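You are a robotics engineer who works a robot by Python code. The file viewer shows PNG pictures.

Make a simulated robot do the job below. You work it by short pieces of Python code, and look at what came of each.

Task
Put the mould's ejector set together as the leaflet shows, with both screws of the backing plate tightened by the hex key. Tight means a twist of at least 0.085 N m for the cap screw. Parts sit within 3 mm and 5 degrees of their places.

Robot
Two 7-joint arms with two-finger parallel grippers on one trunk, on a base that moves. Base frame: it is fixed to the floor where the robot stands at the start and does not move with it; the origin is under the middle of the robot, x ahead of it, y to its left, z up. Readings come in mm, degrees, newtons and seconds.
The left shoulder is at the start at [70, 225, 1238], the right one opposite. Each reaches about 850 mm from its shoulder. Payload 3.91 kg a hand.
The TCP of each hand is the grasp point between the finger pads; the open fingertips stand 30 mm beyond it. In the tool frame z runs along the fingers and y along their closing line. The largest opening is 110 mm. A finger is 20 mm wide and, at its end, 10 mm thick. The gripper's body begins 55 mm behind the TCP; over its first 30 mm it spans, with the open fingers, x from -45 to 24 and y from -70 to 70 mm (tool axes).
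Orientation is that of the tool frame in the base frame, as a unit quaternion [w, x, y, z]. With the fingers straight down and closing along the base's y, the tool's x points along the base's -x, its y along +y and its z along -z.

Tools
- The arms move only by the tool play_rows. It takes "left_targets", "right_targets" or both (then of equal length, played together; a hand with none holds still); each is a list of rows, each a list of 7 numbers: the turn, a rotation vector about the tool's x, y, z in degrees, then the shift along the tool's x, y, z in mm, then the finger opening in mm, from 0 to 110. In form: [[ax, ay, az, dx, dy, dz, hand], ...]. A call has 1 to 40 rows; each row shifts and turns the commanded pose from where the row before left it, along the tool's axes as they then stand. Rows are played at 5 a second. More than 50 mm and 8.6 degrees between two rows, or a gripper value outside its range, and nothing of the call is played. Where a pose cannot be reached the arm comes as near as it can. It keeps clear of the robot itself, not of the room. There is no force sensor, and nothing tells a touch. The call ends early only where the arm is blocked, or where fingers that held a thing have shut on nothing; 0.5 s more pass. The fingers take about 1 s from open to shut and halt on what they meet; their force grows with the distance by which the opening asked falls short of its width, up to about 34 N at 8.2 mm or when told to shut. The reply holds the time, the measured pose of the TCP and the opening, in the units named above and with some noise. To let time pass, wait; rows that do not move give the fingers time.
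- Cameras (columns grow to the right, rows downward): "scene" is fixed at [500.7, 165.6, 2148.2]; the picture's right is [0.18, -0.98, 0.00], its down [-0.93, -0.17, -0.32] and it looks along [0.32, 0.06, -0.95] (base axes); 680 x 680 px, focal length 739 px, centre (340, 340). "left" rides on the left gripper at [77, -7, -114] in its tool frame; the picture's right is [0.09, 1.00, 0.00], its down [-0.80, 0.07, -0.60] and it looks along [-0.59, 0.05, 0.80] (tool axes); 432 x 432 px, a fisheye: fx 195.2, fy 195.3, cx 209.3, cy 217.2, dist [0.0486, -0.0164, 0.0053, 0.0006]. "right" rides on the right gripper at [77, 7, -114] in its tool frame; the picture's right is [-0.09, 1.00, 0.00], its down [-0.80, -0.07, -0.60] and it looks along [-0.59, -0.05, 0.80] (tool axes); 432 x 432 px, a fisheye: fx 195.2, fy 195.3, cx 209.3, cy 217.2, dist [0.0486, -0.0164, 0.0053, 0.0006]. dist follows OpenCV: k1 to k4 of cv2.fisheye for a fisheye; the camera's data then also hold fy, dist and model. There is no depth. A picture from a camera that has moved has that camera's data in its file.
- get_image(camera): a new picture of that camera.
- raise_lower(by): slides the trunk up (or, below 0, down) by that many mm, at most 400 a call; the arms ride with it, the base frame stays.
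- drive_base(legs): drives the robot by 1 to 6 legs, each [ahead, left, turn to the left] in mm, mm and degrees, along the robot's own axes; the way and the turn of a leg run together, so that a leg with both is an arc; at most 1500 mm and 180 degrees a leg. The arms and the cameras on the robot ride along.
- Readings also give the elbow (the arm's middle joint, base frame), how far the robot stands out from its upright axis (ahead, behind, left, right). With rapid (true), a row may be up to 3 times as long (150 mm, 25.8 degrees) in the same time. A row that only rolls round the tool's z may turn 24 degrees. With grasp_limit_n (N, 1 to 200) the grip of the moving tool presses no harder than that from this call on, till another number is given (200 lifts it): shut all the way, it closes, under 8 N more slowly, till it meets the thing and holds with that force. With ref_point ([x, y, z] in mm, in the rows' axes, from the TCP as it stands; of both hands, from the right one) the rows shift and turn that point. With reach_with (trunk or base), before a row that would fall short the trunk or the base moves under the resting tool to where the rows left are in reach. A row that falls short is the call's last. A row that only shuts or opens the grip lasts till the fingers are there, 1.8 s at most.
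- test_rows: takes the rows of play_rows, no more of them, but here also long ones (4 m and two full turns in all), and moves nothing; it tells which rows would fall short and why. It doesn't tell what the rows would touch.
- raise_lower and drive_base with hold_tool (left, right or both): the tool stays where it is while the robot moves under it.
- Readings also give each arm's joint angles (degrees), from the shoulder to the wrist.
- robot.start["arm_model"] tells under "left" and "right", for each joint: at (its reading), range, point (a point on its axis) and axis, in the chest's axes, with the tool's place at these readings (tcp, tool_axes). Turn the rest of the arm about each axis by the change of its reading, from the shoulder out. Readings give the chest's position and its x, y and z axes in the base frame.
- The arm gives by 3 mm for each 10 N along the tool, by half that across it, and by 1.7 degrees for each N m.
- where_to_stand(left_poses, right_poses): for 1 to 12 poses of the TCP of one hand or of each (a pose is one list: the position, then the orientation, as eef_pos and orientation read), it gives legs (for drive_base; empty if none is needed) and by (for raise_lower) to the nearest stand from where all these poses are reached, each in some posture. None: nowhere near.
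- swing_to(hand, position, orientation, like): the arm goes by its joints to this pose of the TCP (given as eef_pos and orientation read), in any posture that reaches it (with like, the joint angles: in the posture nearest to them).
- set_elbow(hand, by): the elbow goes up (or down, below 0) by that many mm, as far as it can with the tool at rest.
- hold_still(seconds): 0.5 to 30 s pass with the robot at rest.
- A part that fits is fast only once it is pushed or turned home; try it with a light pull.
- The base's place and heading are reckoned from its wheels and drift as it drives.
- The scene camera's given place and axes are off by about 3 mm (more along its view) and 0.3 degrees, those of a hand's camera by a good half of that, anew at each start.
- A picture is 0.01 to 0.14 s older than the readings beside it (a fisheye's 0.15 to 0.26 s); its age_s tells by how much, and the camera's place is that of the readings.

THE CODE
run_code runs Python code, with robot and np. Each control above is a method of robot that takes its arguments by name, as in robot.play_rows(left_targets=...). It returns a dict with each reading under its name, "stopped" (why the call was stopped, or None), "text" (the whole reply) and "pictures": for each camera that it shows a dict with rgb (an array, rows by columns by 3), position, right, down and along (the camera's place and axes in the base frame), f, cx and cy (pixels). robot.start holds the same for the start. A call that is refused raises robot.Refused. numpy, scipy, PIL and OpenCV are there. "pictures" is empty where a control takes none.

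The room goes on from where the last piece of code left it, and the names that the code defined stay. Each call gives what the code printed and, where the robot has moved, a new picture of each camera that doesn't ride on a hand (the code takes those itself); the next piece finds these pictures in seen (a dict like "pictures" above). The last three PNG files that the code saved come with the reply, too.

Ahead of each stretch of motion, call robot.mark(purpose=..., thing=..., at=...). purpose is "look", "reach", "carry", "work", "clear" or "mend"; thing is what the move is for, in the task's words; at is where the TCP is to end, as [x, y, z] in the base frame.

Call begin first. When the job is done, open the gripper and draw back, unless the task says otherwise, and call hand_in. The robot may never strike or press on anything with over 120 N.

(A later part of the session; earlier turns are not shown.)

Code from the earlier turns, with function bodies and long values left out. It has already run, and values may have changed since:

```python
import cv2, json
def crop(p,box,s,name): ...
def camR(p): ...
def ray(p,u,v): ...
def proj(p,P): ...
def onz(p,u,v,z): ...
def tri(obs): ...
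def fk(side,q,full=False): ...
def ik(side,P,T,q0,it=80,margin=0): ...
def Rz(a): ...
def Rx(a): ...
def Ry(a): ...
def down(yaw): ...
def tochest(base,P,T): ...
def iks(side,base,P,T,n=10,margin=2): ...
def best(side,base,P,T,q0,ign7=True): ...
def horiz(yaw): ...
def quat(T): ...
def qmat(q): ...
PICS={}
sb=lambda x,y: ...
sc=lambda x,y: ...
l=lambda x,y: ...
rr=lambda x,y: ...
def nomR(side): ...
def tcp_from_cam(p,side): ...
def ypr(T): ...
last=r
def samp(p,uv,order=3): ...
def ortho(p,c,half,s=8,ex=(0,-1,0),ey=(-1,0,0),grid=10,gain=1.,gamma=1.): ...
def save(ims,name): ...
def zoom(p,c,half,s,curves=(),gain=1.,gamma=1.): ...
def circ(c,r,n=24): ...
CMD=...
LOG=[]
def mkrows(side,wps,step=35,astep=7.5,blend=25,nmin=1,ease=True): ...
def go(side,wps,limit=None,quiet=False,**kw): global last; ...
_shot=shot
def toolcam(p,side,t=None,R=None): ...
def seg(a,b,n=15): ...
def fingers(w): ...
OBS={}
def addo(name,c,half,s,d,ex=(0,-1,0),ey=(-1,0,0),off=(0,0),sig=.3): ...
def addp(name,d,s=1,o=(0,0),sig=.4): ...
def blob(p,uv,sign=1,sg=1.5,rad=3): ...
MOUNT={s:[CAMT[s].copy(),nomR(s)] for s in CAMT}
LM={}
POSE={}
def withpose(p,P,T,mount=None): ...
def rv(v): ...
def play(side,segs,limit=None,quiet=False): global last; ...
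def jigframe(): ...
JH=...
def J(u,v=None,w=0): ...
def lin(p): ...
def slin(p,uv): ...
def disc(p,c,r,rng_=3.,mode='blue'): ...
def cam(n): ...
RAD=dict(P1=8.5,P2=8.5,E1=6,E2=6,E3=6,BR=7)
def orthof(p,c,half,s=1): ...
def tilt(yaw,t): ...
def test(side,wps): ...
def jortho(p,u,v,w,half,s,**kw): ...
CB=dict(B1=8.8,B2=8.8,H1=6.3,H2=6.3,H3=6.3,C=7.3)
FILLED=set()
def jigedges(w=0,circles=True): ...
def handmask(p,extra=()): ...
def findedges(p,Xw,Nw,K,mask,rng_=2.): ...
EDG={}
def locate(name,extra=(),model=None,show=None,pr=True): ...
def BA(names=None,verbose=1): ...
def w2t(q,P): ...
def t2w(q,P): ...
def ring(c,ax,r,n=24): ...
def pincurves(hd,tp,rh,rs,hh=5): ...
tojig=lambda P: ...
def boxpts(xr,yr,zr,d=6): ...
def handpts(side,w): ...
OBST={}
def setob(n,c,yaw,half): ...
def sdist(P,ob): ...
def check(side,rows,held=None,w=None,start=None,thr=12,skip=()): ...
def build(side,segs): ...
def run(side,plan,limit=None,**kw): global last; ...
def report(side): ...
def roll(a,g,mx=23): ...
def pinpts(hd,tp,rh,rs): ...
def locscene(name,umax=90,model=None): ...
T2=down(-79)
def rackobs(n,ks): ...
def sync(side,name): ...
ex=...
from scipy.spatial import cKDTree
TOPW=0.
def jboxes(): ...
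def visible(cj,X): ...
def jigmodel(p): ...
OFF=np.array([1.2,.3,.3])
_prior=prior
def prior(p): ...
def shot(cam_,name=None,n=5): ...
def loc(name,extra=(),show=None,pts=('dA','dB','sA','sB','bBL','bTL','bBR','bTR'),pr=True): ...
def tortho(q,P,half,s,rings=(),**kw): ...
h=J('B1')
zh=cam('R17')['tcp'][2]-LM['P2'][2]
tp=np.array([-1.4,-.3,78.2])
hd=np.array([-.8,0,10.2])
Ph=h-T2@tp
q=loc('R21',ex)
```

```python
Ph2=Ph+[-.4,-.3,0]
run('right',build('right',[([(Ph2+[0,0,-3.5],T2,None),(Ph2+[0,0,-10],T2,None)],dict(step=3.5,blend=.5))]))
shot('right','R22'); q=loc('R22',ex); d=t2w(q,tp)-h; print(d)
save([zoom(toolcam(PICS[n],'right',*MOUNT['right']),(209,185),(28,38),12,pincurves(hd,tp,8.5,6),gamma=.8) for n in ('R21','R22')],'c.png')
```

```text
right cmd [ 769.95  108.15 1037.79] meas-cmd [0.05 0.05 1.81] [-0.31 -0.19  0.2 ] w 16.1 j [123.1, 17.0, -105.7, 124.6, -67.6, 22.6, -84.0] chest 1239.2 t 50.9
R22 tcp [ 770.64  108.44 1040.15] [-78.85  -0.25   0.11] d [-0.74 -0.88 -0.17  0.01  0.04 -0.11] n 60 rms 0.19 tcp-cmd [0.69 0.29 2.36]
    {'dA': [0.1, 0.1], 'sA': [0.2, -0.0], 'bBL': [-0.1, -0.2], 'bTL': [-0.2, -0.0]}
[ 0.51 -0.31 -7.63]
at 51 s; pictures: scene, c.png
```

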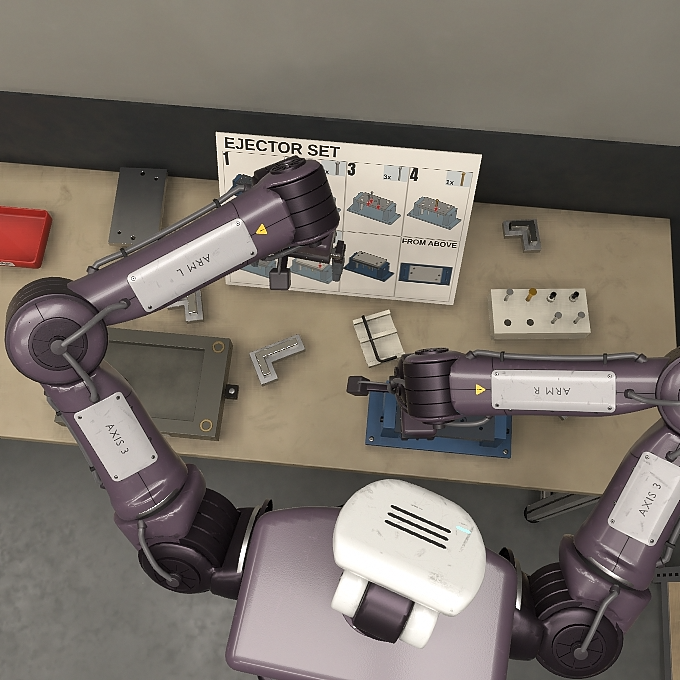

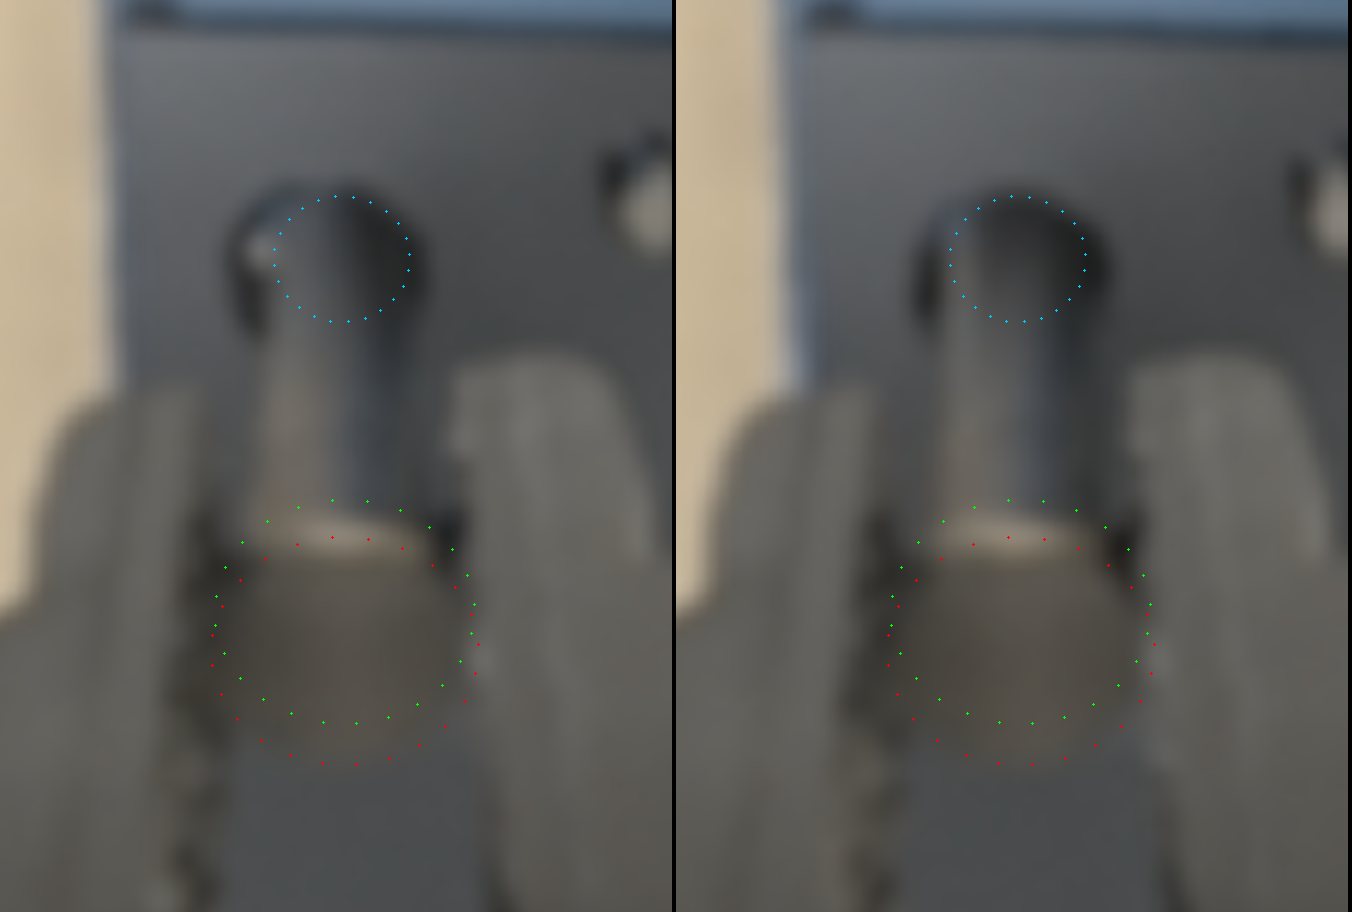

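```python
shot('right','R23',10); q=loc('R23',ex); print(t2w(q,tp)-h, tcp_from_cam(PICS['R22'],'right')[0],tcp_from_cam(PICS['R23'],'right')[0])
shot('left','L23',10); PICS['L23']['free']=True; ql=loc('L23')
save([tortho(cam(n),h,(14,18),17,(6,8.8),grid=5,gain=2) for n in ('R20','R21','R23')],'a.png')
save([zoom(cam(n),proj(ql,h+[0,0,20]),22,16,[circ(h,8.8),circ(h,6),circ(h+[0,0,25],6)],gain=1.8) for n in ('L23',)],'b.png')
save([zoom(toolcam(PICS[n],'right',*MOUNT['right']),(209,180),(14,22),17,[circ(tp,6)],gain=2) for n in ('R20','R21','R23')],'c.png')
```

```text
R23 tcp [ 770.67  108.4  1040.06] [-78.85  -0.25   0.11] d [-0.71 -0.92 -0.26  0.01  0.04 -0.11] n 62 rms 0.19 tcp-cmd [0.72 0.25 2.27]
    {'dA': [0.1, 0.1], 'sA': [0.2, -0.0], 'bBL': [-0.2, -0.2], 'bTL': [-0.2, -0.1]}
[ 0.54 -0.35 -7.72] [ 770.35  109.82 1040.43] [ 770.35  109.82 1040.43]
L23 tcp [ 921.26  314.28 1191.12] [-0.76  0.25 -0.04] d [-0.44 -0.24  0.02 -0.01  0.05 -0.05] n 97 rms 0.31 tcp-cmd [0.16 0.48 0.92]
    {'dA': [-0.0, -0.3], 'sA': [0.1, 0.1], 'bBL': [0.1, 0.1], 'bTL': [0.5, -0.2]}
at 51 s; pictures: a.png, b.png, c.png
```

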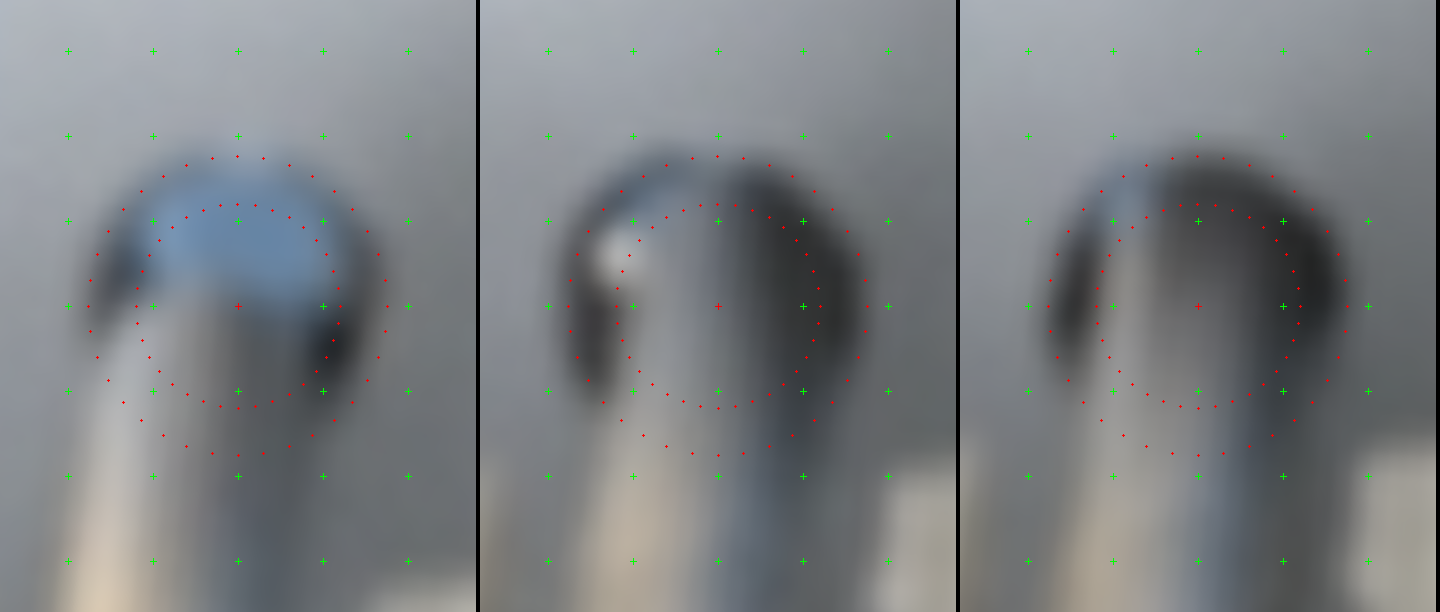

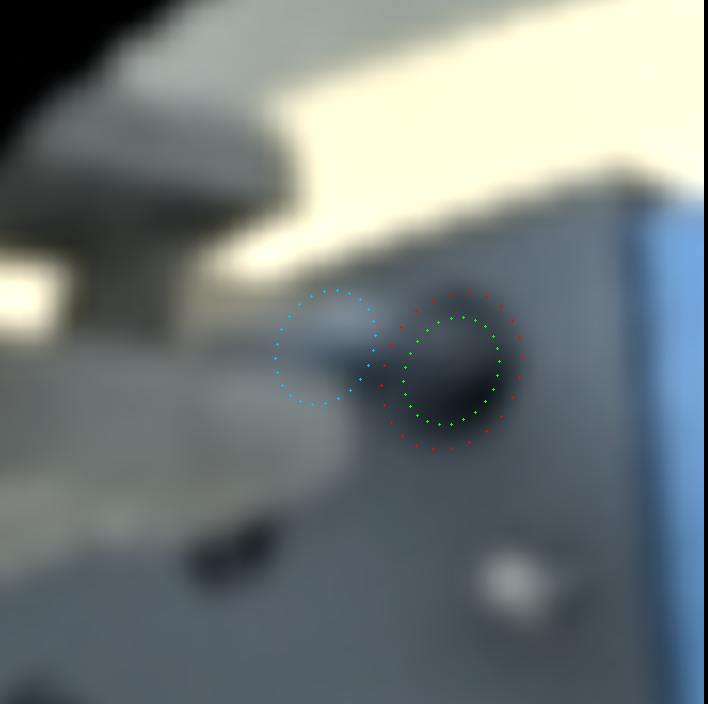

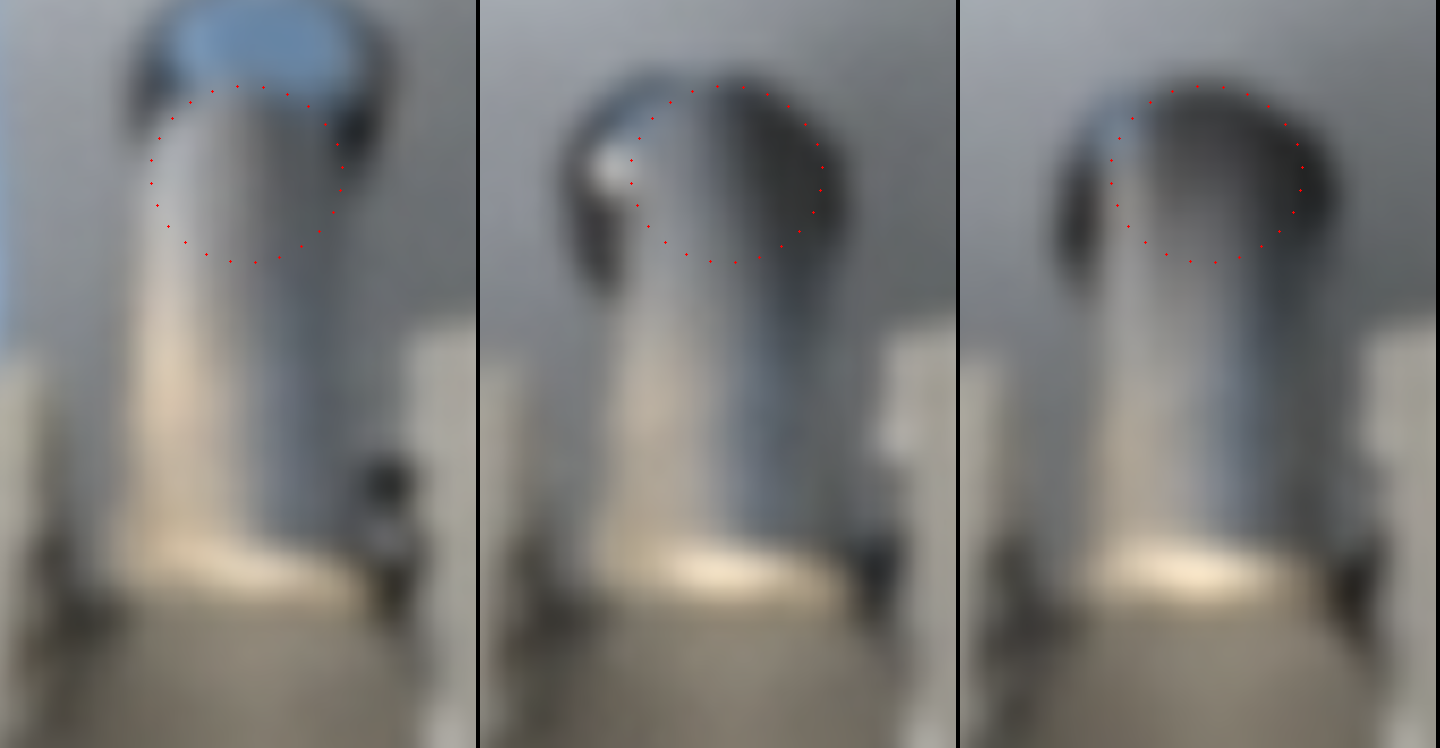

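```python
ims=[]
for n in ('R16','R19','R17'):
    q_=cam(n); b=J('B2'); d=b-q_['position']; d[2]=0; d/=np.linalg.norm(d); ex_=np.cross(d,[0,0,1.])
    ims.append(zoom(q_,proj(q_,b+[0,0,-50]),(22,11),20,[circ(b+[0,0,-60],6),circ(b+[0,0,-70],6)],gain=2.5))
save(np.vstack(ims),'a.png')
```

```text
at 51 s; pictures: a.png
```

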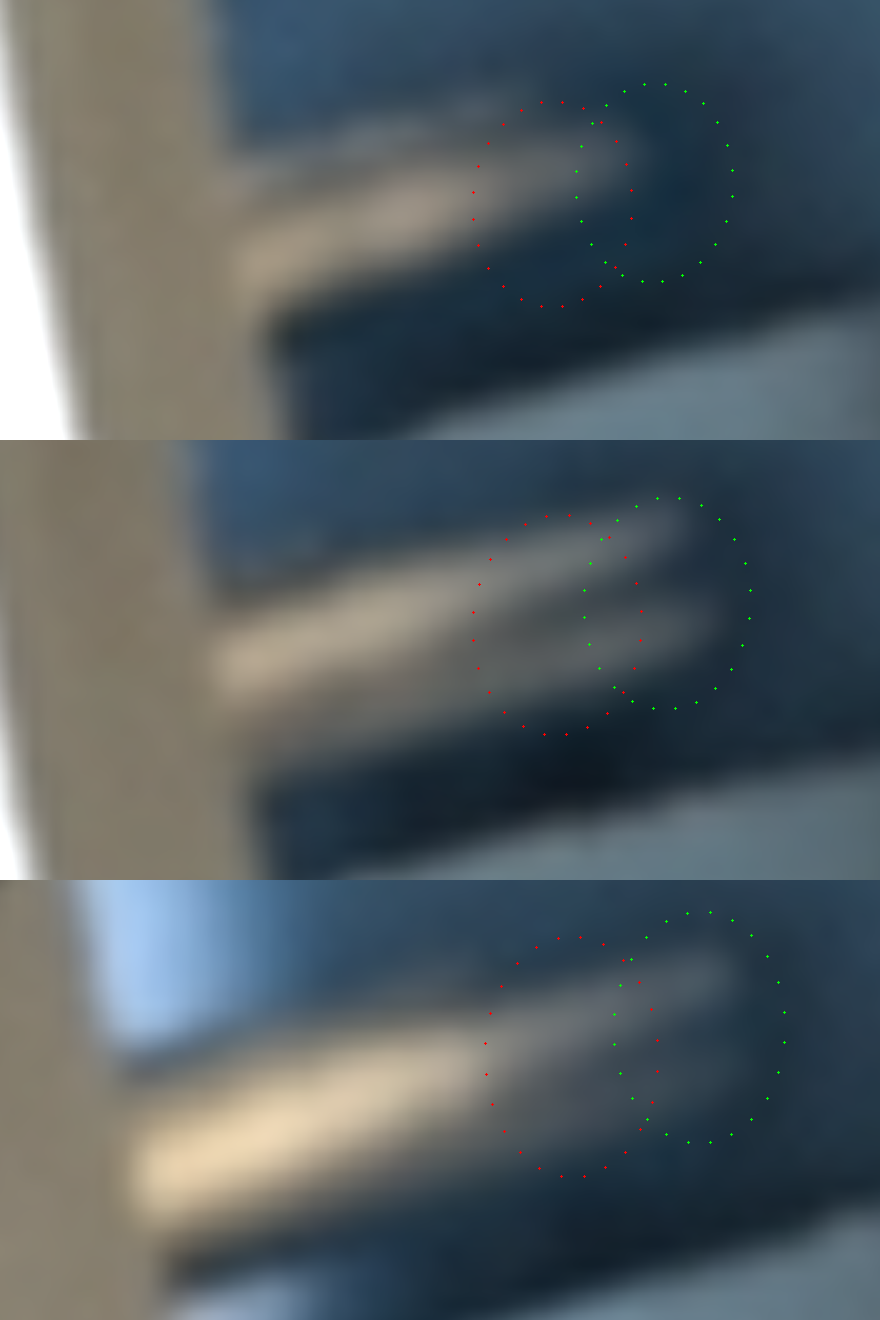

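```python
def circle(r,n=6,dz=0,g=0,a0=0):
    pts=[(0,0)]+[(r*np.cos(t),r*np.sin(t)) for t in np.radians(a0)+np.linspace(0,2*np.pi,n+1)[:-1]]+[(0,0)]; d=np.diff(np.array(pts),axis=0)
    return ('rows',[[0,0,0,x,y,dz/len(d),g] for x,y in d])
robot.mark(purpose='work',thing='second large pin',at=(Ph2+[0,0,-36]).tolist())
run('right',build('right',[circle(1.6,6,0,0,-90)]))
shot('right','R24'); q=loc('R24',ex); d=t2w(q,tp)-h; print(d)
save([zoom(toolcam(PICS[n],'right',*MOUNT['right']),(209,185),(28,38),12,pincurves(hd,tp,8.5,6),gain=1.6) for n in ('R23','R24')],'c.png')
```

```text
right cmd [ 769.95  108.15 1037.79] meas-cmd [ 1.15 -1.95  1.41] [-0.25  0.06  0.2 ] w 16.1 j [123.0, 17.2, -105.8, 124.7, -67.6, 22.6, -84.3] chest 1239.0 t 52.5
R24 tcp [ 770.38  106.9  1040.55] [-78.77  -0.12  -0.12] d [-1.77  0.    0.47  0.02  0.01 -0.02] n 64 rms 0.25 tcp-cmd [ 0.44 -1.25  2.77]
    {'dA': [0.4, -0.0], 'sA': [0.4, -0.2], 'bBL': [0.6, -0.1], 'bTL': [0.1, 0.5]}
[-0.09 -1.74 -7.23]
at 53 s; pictures: scene, c.png
```

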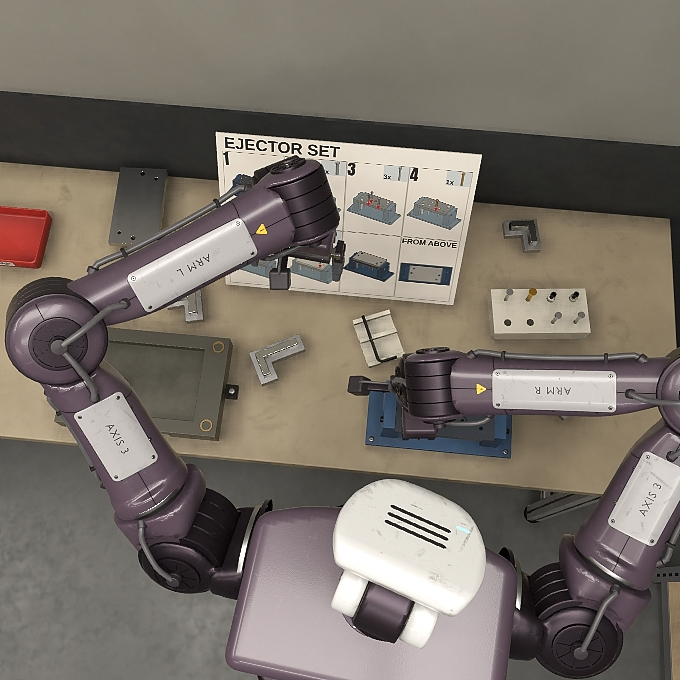

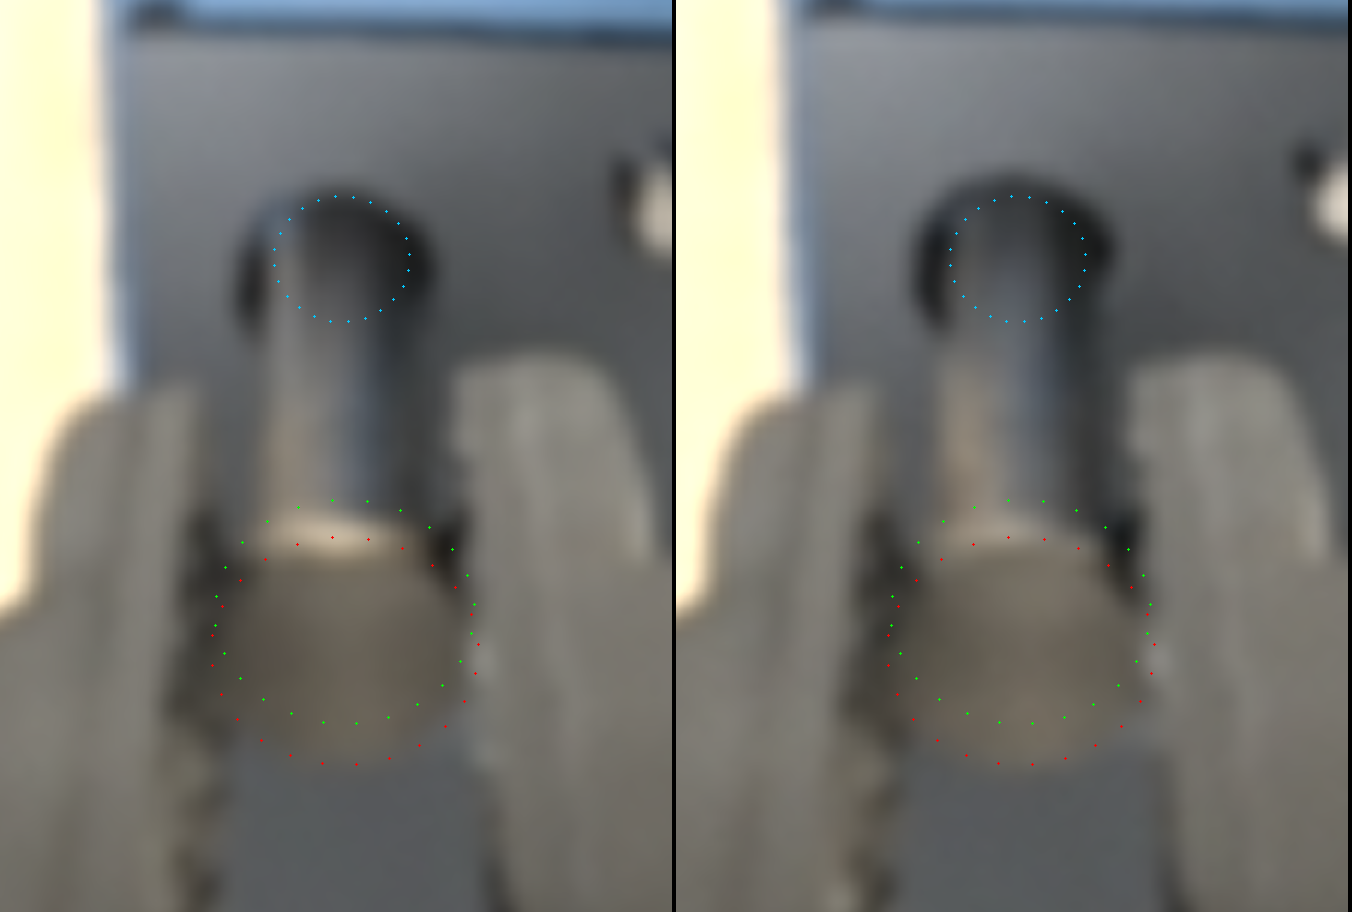

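```python
robot.mark(purpose='mend',thing='second large pin',at=(Ph2+[0,0,2]).tolist())
run('right',build('right',[([(Ph2+[-.3,-1,1.5],T2,None)],dict(step=7))]))
shot('right','R25',8); q=loc('R25',ex); d=t2w(q,tp)-h; print(d,w2t(q,h))
save([tortho(cam(n),t2w(cam(n),[0,0,75]),15,22,(6,),grid=5,gain=1.7) for n in ('R20','R25')],'a.png')
```

```text
right cmd [ 769.65  107.15 1049.29] meas-cmd [-0.65 -1.95  1.71] [-0.25  0.06  0.2 ] w 16.1 j [124.1, 17.9, -104.5, 125.0, -68.4, 24.3, -84.3] chest 1239.2 t 53.5
R25 tcp [ 769.46  106.92 1050.59] [-78.78  -0.09  -0.05] d [-1.02  0.63 -0.25  0.05  0.02 -0.01] n 74 rms 0.19 tcp-cmd [-0.19 -0.22  1.31]
    {'dA': [0.6, -0.0], 'sA': [0.2, -0.1], 'bBL': [0.3, -0.1], 'bTL': [0.1, 0.4]}
[-0.93 -1.66  2.81] [ 0.05  0.94 81.01]
at 54 s; pictures: scene, a.png
```

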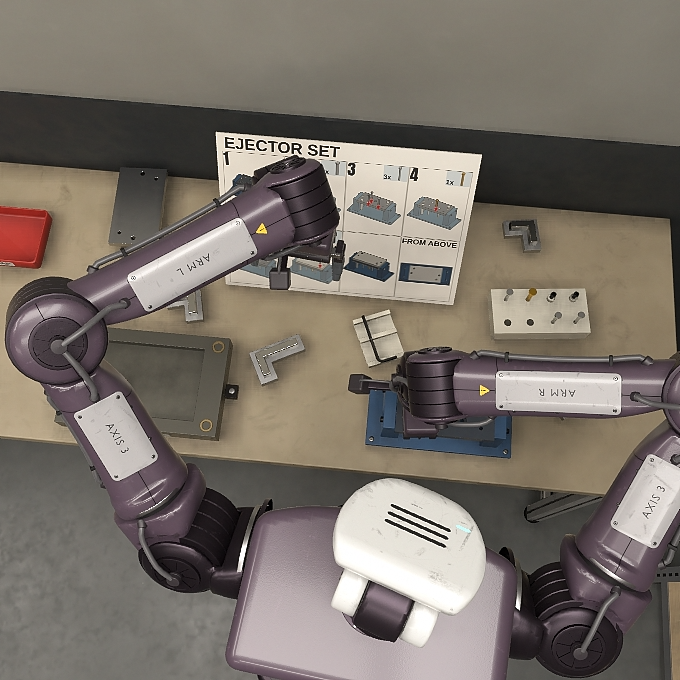

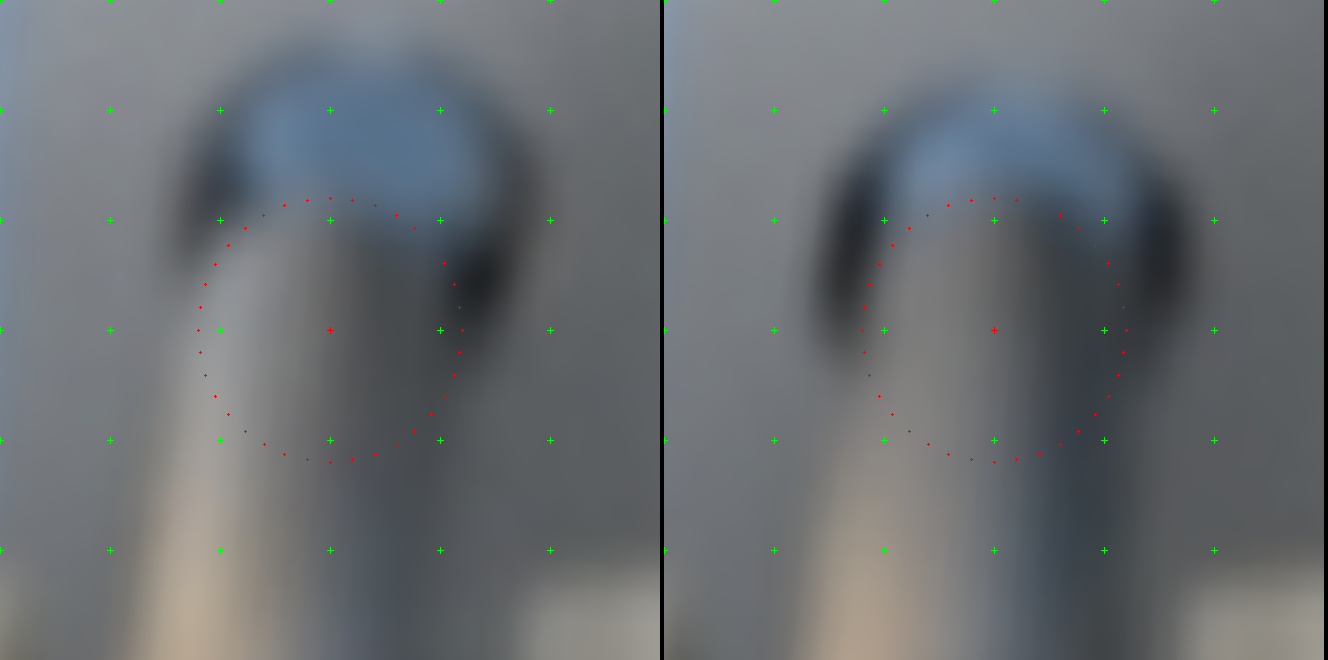

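```python
tp=np.array([.5,-.1,75.7]); Ph3=CMD['right'][0]+[.2,-.75,0]; Ph3[2]=0
robot.mark(purpose='carry',thing='second large pin',at=(Ph3+[0,0,1011]).tolist())
run('right',build('right',[([(Ph3+[0,0,1042.5],T2,None)],dict(step=4))]))
shot('right','R26'); q=loc('R26',ex); d=t2w(q,tp)-h; print(d)
if np.hypot(*d[:2])<.8:
    Ph3[:2]-=d[:2]*.5
    run('right',build('right',[([(Ph3+[0,0,1035.5],down(-95),None)],dict(step=2))]))
    shot('right','R27'); q=loc('R27',ex); d=t2w(q,tp)-h; print(d)
    save([zoom(toolcam(PICS[n],'right',*MOUNT['right']),(209,185),(28,38),12,pincurves(hd,tp,8.5,6),gain=1.6) for n in ('R26','R27')],'c.png')
```

```text
right cmd [ 769.85  106.4  1042.5 ] meas-cmd [ 0.25 -0.6  -0.6 ] [-0.25  0.06  0.2 ] w 16.1 j [123.1, 17.5, -105.3, 125.0, -67.9, 22.9, -84.2] chest 1239.2 t 55.1
R26 tcp [ 770.13  106.98 1042.42] [-78.81  -0.09  -0.11] d [-0.79 -0.14 -0.01  0.    0.01 -0.07] n 65 rms 0.23 tcp-cmd [ 0.29  0.59 -0.08]
    {'dA': [0.2, 0.1], 'sA': [0.3, -0.1], 'bBL': [0.1, 0.0], 'bTL': [-0.1, 0.5]}
[-0.5   0.29 -2.86]
right cmd [ 770.09  106.25 1035.5 ] meas-cmd [ 0.81 -1.95 -1.3 ] [-0.25 -0.23 -0.11] w 16.1 j [120.8, 17.7, -104.6, 125.0, -69.3, 20.9, -68.3] chest 1239.2 t 56.4
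R27 tcp [ 770.39  106.27 1035.29] [-93.71  -0.19   0.26] d [-1.2   0.61  0.56 -0.04  0.01  1.34] n 89 rms 0.17 tcp-cmd [ 0.29  0.02 -0.21]
    {'dA': [-0.1, 0.6], 'sA': [-0.0, 0.1], 'bBL': [-0.5, 0.2], 'bTL': [-0.6, 0.1]}
[  0.32  -0.52 -10.  ]
at 56 s; pictures: scene, c.png
```

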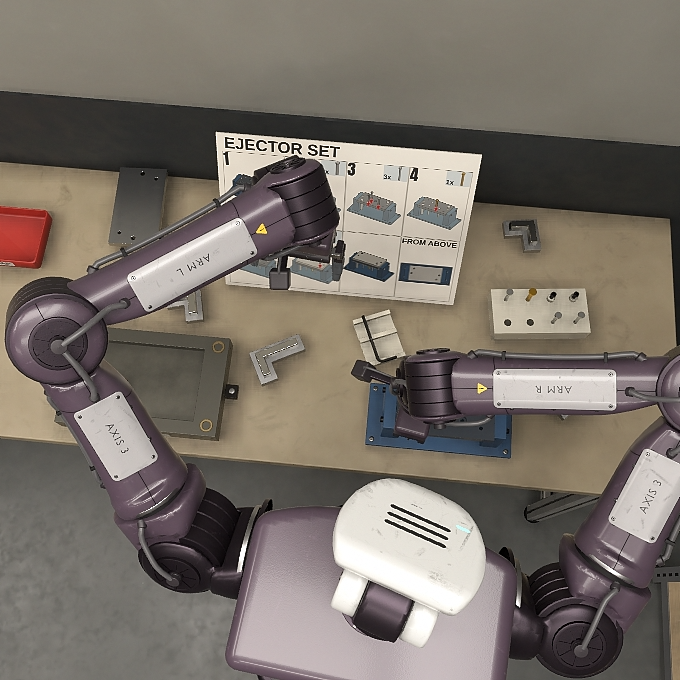

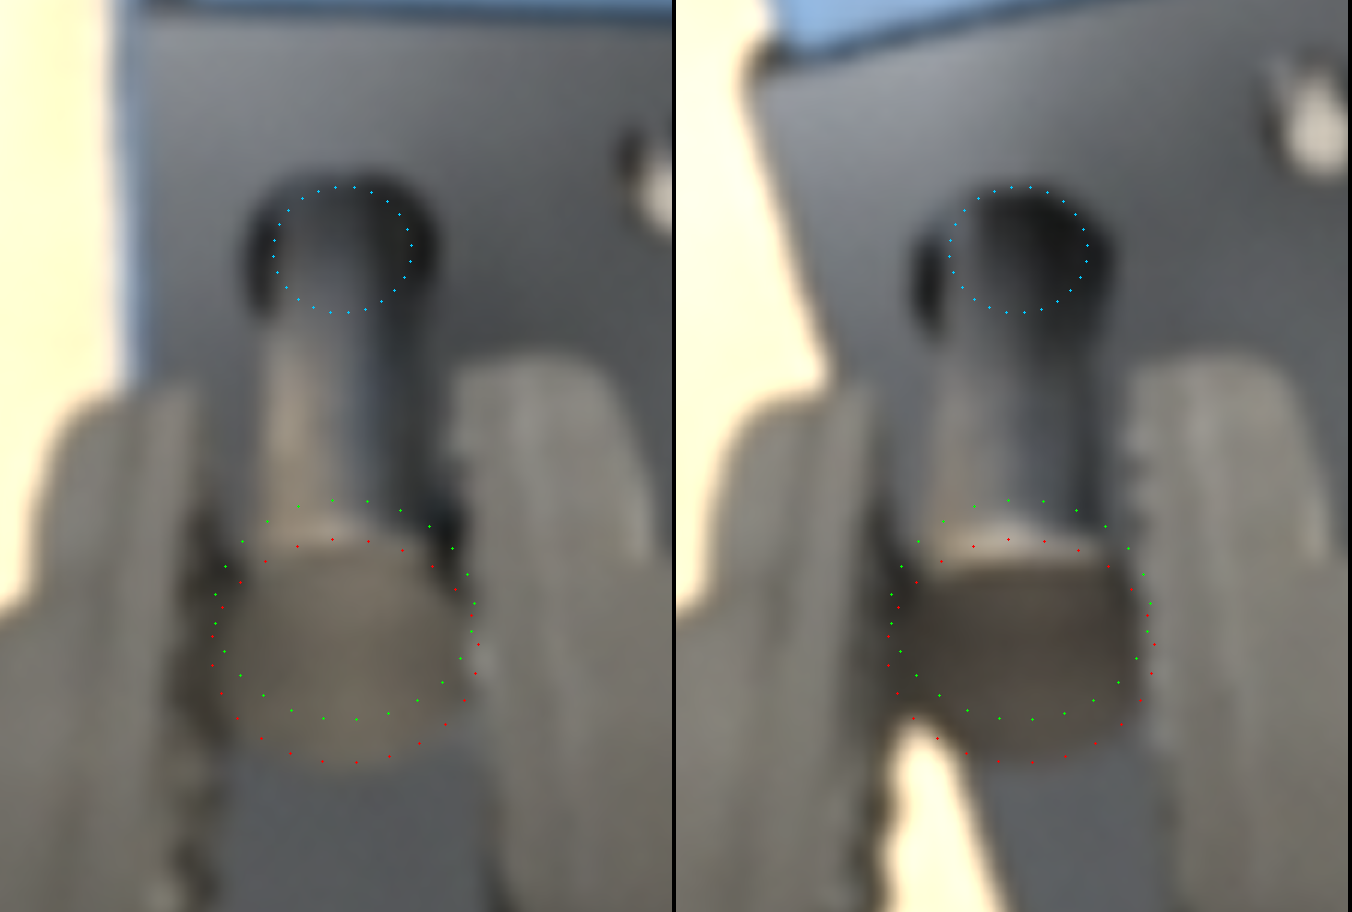

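```python
def still(n=1,g=0): return ('rows',[[0,0,0,0,0,0,g]]*n)
plan=build('right',[([(Ph3+[0,0,1010],None,None)],dict(step=10)),25,still(1,25)]); check('right',plan[0],w=25)
run('right',plan)
shot('right','R28'); FILLED.add('B1'); q=loc('R28'); crop(PICS['R28'],(120,80,320,240),5,'a.png')
```

```text
rows 6 clearance {('fing', 'dA'): (3.5, 3), ('fing', 'jig'): (11.3, 3)} end [ 770.09  106.25 1010.  ]
right cmd [ 770.09  106.25 1010.  ] meas-cmd [0.51 0.05 0.  ] [-0.41 -0.06 -0.19] w 27.1 j [118.7, 16.1, -107.8, 124.4, -67.2, 17.3, -68.1] chest 1238.9 t 58.2
R28 tcp [ 770.89  106.81 1009.72] [-95.06  -0.35   0.02] d [-0.64 -0.18 -0.72  0.    0.06 -0.02] n 100 rms 0.21 tcp-cmd [ 0.79  0.56 -0.28]
    {'sA': [0.1, 0.1], 'bBL': [-0.2, -0.1], 'bTL': [-0.2, -0.1]}
at 58 s; pictures: scene, a.png
```

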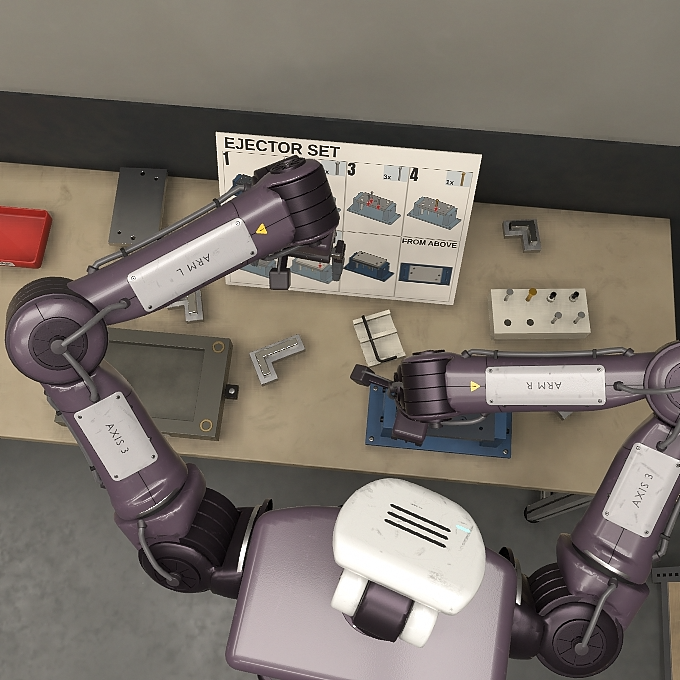

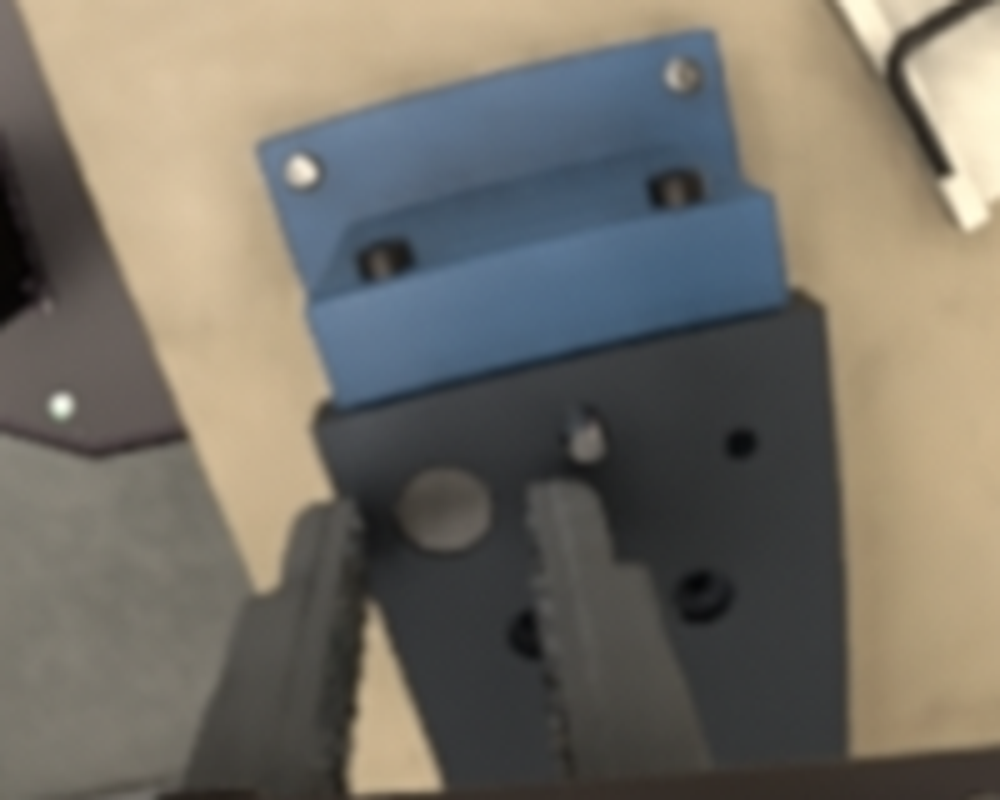

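```python
OBST.pop('P2'); NP=[28]
def snap(side='right',n=5):
    NP[0]+=1; name=side[0].upper()+str(NP[0]); shot(side,name,n); return name
def approach(k,yaw,thing,others,dz=44,g=26):
    T=down(yaw); Pp=LM[k]+[0,0,dz]; P=CMD['right'][0]
    plan=build('right',[([(P+[8,-8,22],None,None),(Pp+[-14,14,22],T,g),(Pp,T,g)],dict(step=42,blend=20)),still(1,g)])
    o=check('right',plan[0]); assert all(v[0]>5 or v[1]==0 for v in o.values())
    robot.mark(purpose='reach',thing=thing,at=(LM[k]+[0,0,12]).tolist()); run('right',plan)
    n=snap(); rackobs(n,[k]+others); q=loc(n); print('pin in tool',w2t(q,LM[k]))
    save([zoom(q,(225,160),(70,80),5,[circ(LM[j],RAD[j]) for j in [k]+others]),tortho(q,LM[k],15,22,(RAD[k],),grid=5)],'a.png'); return n
n=approach('E1',-95,'first thin pin',['E3','BR','E2'])
```

```text
rows 11 clearance {('fing', 'dA'): (9.6, 0)} end [1008.23 -118.11  993.95]
right cmd [1008.23 -118.11  993.95] meas-cmd [-3.03 -1.19  2.15] [-0.17 -0.15 -0.11] w 24.0 j [115.8, 32.5, -128.9, 82.4, -68.5, 24.1, -128.4] chest 1239.4 t 61.5
E1 [0.24 1.48]; E3 [-0.68  2.64]; BR [0.4  2.72]; E2 [-0.36  2.64]; 
R29 tcp [1006.24 -120.86  996.29] [-94.89  -0.03   0.15] d [ 0.12 -2.84 -0.37  0.05 -0.01  0.18] n 41 rms 0.31 tcp-cmd [-2.   -2.76  2.34]
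    {'E1': [-0.6, -1.0], 'E3': [1.1, -0.3], 'BR': [-0.4, 0.2], 'E2': [0.1, 0.1], 'bBR': [0.1, -0.3]}
pin in tool [ 2.95  1.63 46.34]
at 62 s; pictures: scene, a.png
```

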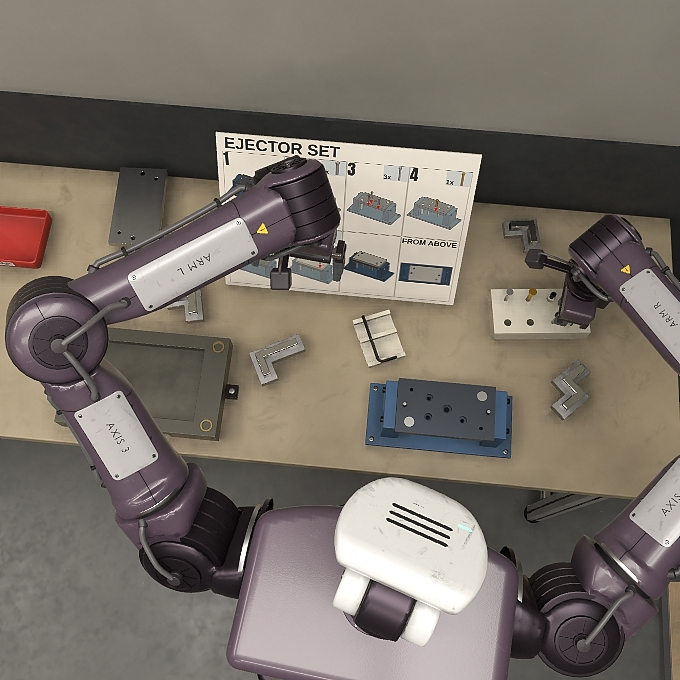

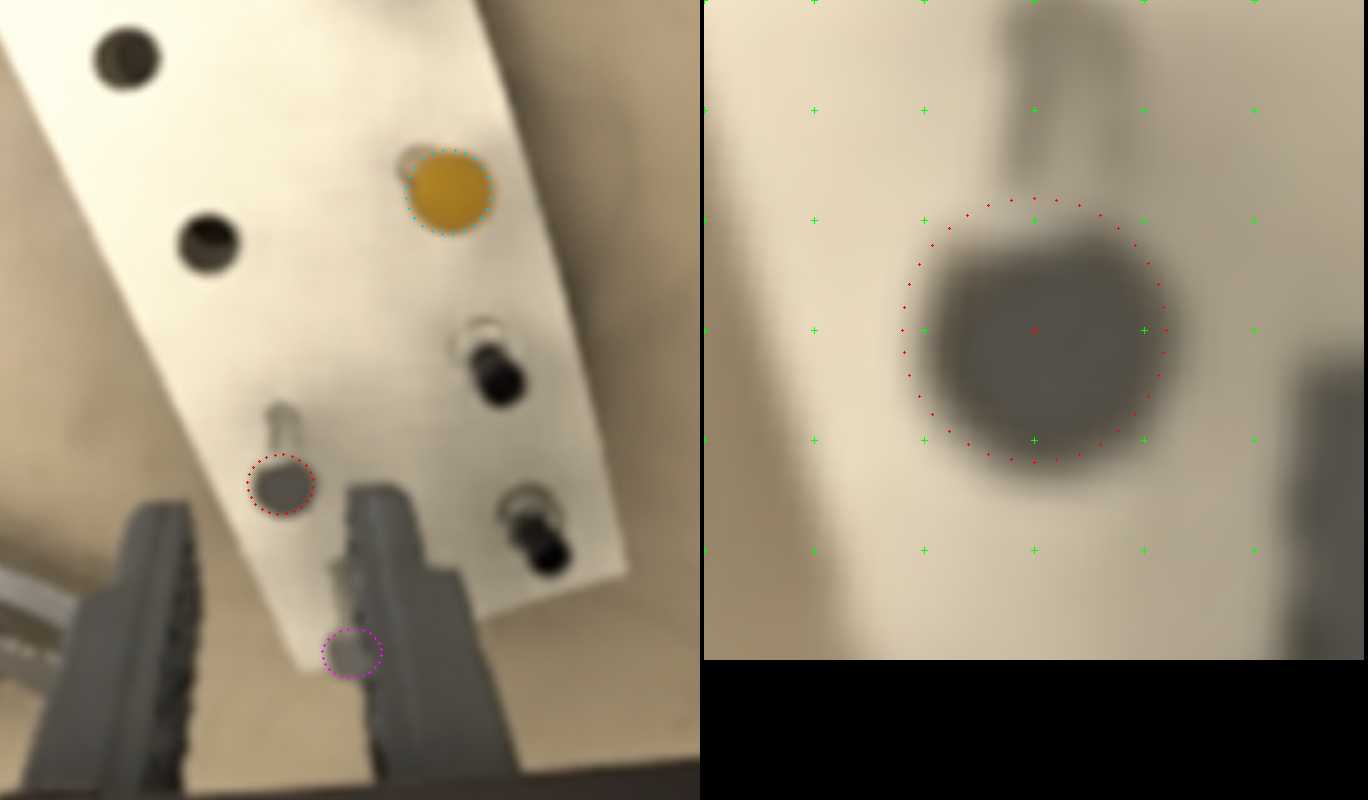

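```python
def grab(n,k,dxy,depth=18,g=23,limit=15):
    q=cam(n); sync('right',n); G=LM[k]+q['T']@[dxy[0],dxy[1],0]+[0,0,30-depth]; T=down(round(ypr(q['T'])[0]))
    plan=build('right',[([(G+[0,0,depth+4],T,g),(G,T,g)],dict(step=14,blend=4)),0]); o=check('right',plan[0][:-1]); assert all(v[0]>2.5 for v in o.values())
    run('right',plan,limit=limit); return G,T
G,Tp=grab(n,'E1',(-.8,.7))
n=snap(); rackobs(n,['E3','BR']); q=loc(n); print(w2t(q,LM['E1']))
save([zoom(q,(225,160),(70,80),5),tortho(q,t2w(q,[0,0,12]),15,22,(6,),grid=5)],'a.png')
```

```text
rows 4 clearance {('fing', 'E1'): (3.3, 1)} end [1008.86 -118.96  961.95]
right cmd [1008.86 -118.96  961.95] meas-cmd [3.14 1.36 2.45] [-0.15  0.17 -0.11] w 10.6 j [110.5, 31.1, -127.9, 78.8, -66.8, 22.1, -129.1] chest 1239.0 t 64.1
E3 [0.06 0.06]; BR [ 1.64 -0.02]; 
R30 tcp [1013.17 -116.73  962.92] [-94.97  -0.1   -0.14] d [-0.11 -0.28 -0.61 -0.   -0.03  0.08] n 10 rms 0.08 tcp-cmd [4.31 2.23 0.97]
    {'E3': [0.3, -0.4], 'BR': [-2.1, 0.1]}
[-1.77 -4.77 12.98]
at 65 s; pictures: scene, a.png
```

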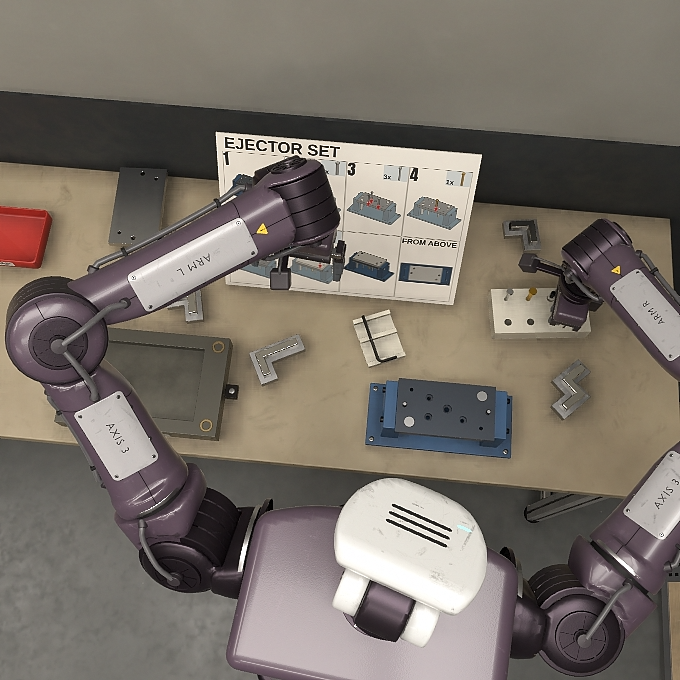

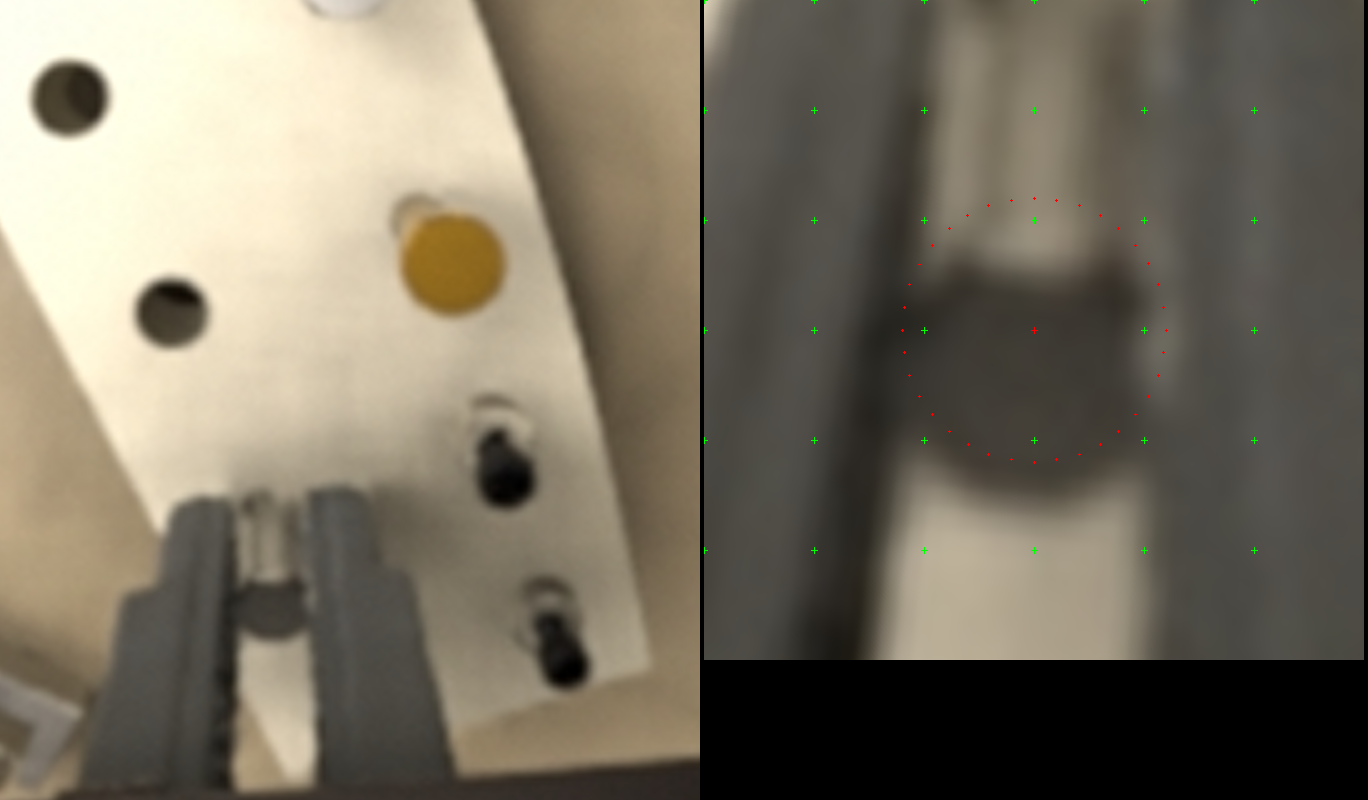

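```python
ZR=913.5
for n_ in ('R19','R29','R30'):
    q_=cam(n_); print(n_,[disc(q_,np.r_[LM[k][:2],ZR],6.6,mode='any') for k in ('P1','P2')])
S=shot('scene','S30'); save([ortho(cam(n_),(1020,-60,ZR),(70,60),5) for n_ in ('S0','S30')],'b.png')
q=cam('R30'); save([tortho(q,np.r_[LM['E1'][:2],ZR],20,16,(3.5,),grid=5),tortho(cam('R29'),np.r_[LM['E1'][:2],ZR],20,16,(3.5,),grid=5)],'a.png')
for s,c_,r_ in LOG[-16:]: print(r_['clock'],c_[0],np.array(r_[s+'_eef_pos'])-c_[0],r_['chest position'],r_['robot x, y, heading'],r_['trunk travel left (down, up)'])
```

```text
R19 [array([992.8 , -39.37, 913.5 ]), array([1000.81,  -78.78,  913.5 ])]
R29 [array([992.98, -39.69, 913.5 ]), array([1000.81,  -79.2 ,  913.5 ])]
R30 [array([993.82, -40.37, 913.5 ]), array([1002.05,  -79.78,  913.5 ])]
33.8 [ 830.97  -29.56 1006.47] [ 0.13  0.36 -1.17] [447.2, 126.3, 1240.5] [443.5, 127.2, -0.4] [-735.0, 205.0]
34.8 [830.47 -30.16 997.97] [-0.77  1.46 -1.47] [447.1, 126.1, 1240.5] [443.5, 127.2, -0.4] [-735.0, 205.0]
36.1 [830.47 -30.16 991.47] [-1.67 -0.94 -1.57] [446.8, 126.3, 1240.5] [443.5, 127.2, -0.4] [-735.0, 205.0]
39.7 [1000.79  -78.19  996.4 ] [ 1.71 -1.01 -0.8 ] [448.4, 127.3, 1238.1] [443.5, 127.2, -0.4] [-735.0, 205.0]
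42.9 [1000.79  -78.19  962.4 ] [-2.79 -1.41 -1.3 ] [448.7, 127.5, 1238.1] [443.6, 127.2, -0.4] [-735.0, 205.0]
44.7 [1000.79  -78.19  984.4 ] [-3.99 -0.61 -1.3 ] [448.4, 127.1, 1238.1] [443.5, 127.2, -0.4] [-735.0, 205.0]
49.0 [ 770.37  106.72 1053.23] [-1.17 -2.52 -0.93] [447.9, 127.8, 1238.4] [443.6, 127.2, -0.4] [-735.0, 205.0]
49.8 [ 770.35  108.45 1045.29] [ 1.05  0.35 -1.79] [447.2, 128.8, 1238.6] [443.6, 127.2, -0.4] [-735.0, 205.0]
50.9 [ 769.95  108.15 1037.79] [0.05 0.05 1.81] [447.3, 130.7, 1239.2] [443.5, 127.2, -0.4] [-735.0, 205.0]
52.5 [ 769.95  108.15 1037.79] [ 1.15 -1.95  1.41] [447.4, 130.7, 1239.0] [443.6, 127.2, -0.4] [-735.0, 205.0]
53.5 [ 769.65  107.15 1049.29] [-0.65 -1.95  1.71] [447.7, 128.1, 1239.2] [443.5, 127.2, -0.4] [-735.0, 205.0]
55.1 [ 769.85  106.4  1042.5 ] [ 0.25 -0.6  -0.6 ] [447.8, 128.1, 1239.2] [443.5, 127.2, -0.4] [-735.0, 205.0]
56.4 [ 770.09  106.25 1035.5 ] [ 0.81 -1.95 -1.3 ] [447.5, 128.2, 1239.2] [443.5, 127.2, -0.4] [-735.0, 205.0]
58.2 [ 770.09  106.25 1010.  ] [0.51 0.05 0.  ] [447.7, 128.2, 1238.9] [443.6, 127.2, -0.4] [-735.0, 205.0]
61.5 [1008.23 -118.11  993.95] [-3.03 -1.19  2.15] [448.0, 128.3, 1239.4] [443.5, 127.2, -0.4] [-735.0, 205.0]
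64.1 [1008.86 -118.96  961.95] [3.14 1.36 2.45] [447.5, 128.4, 1239.0] [443.5, 127.2, -0.4] [-735.0, 205.0]
at 65 s; pictures: b.png, a.png
```

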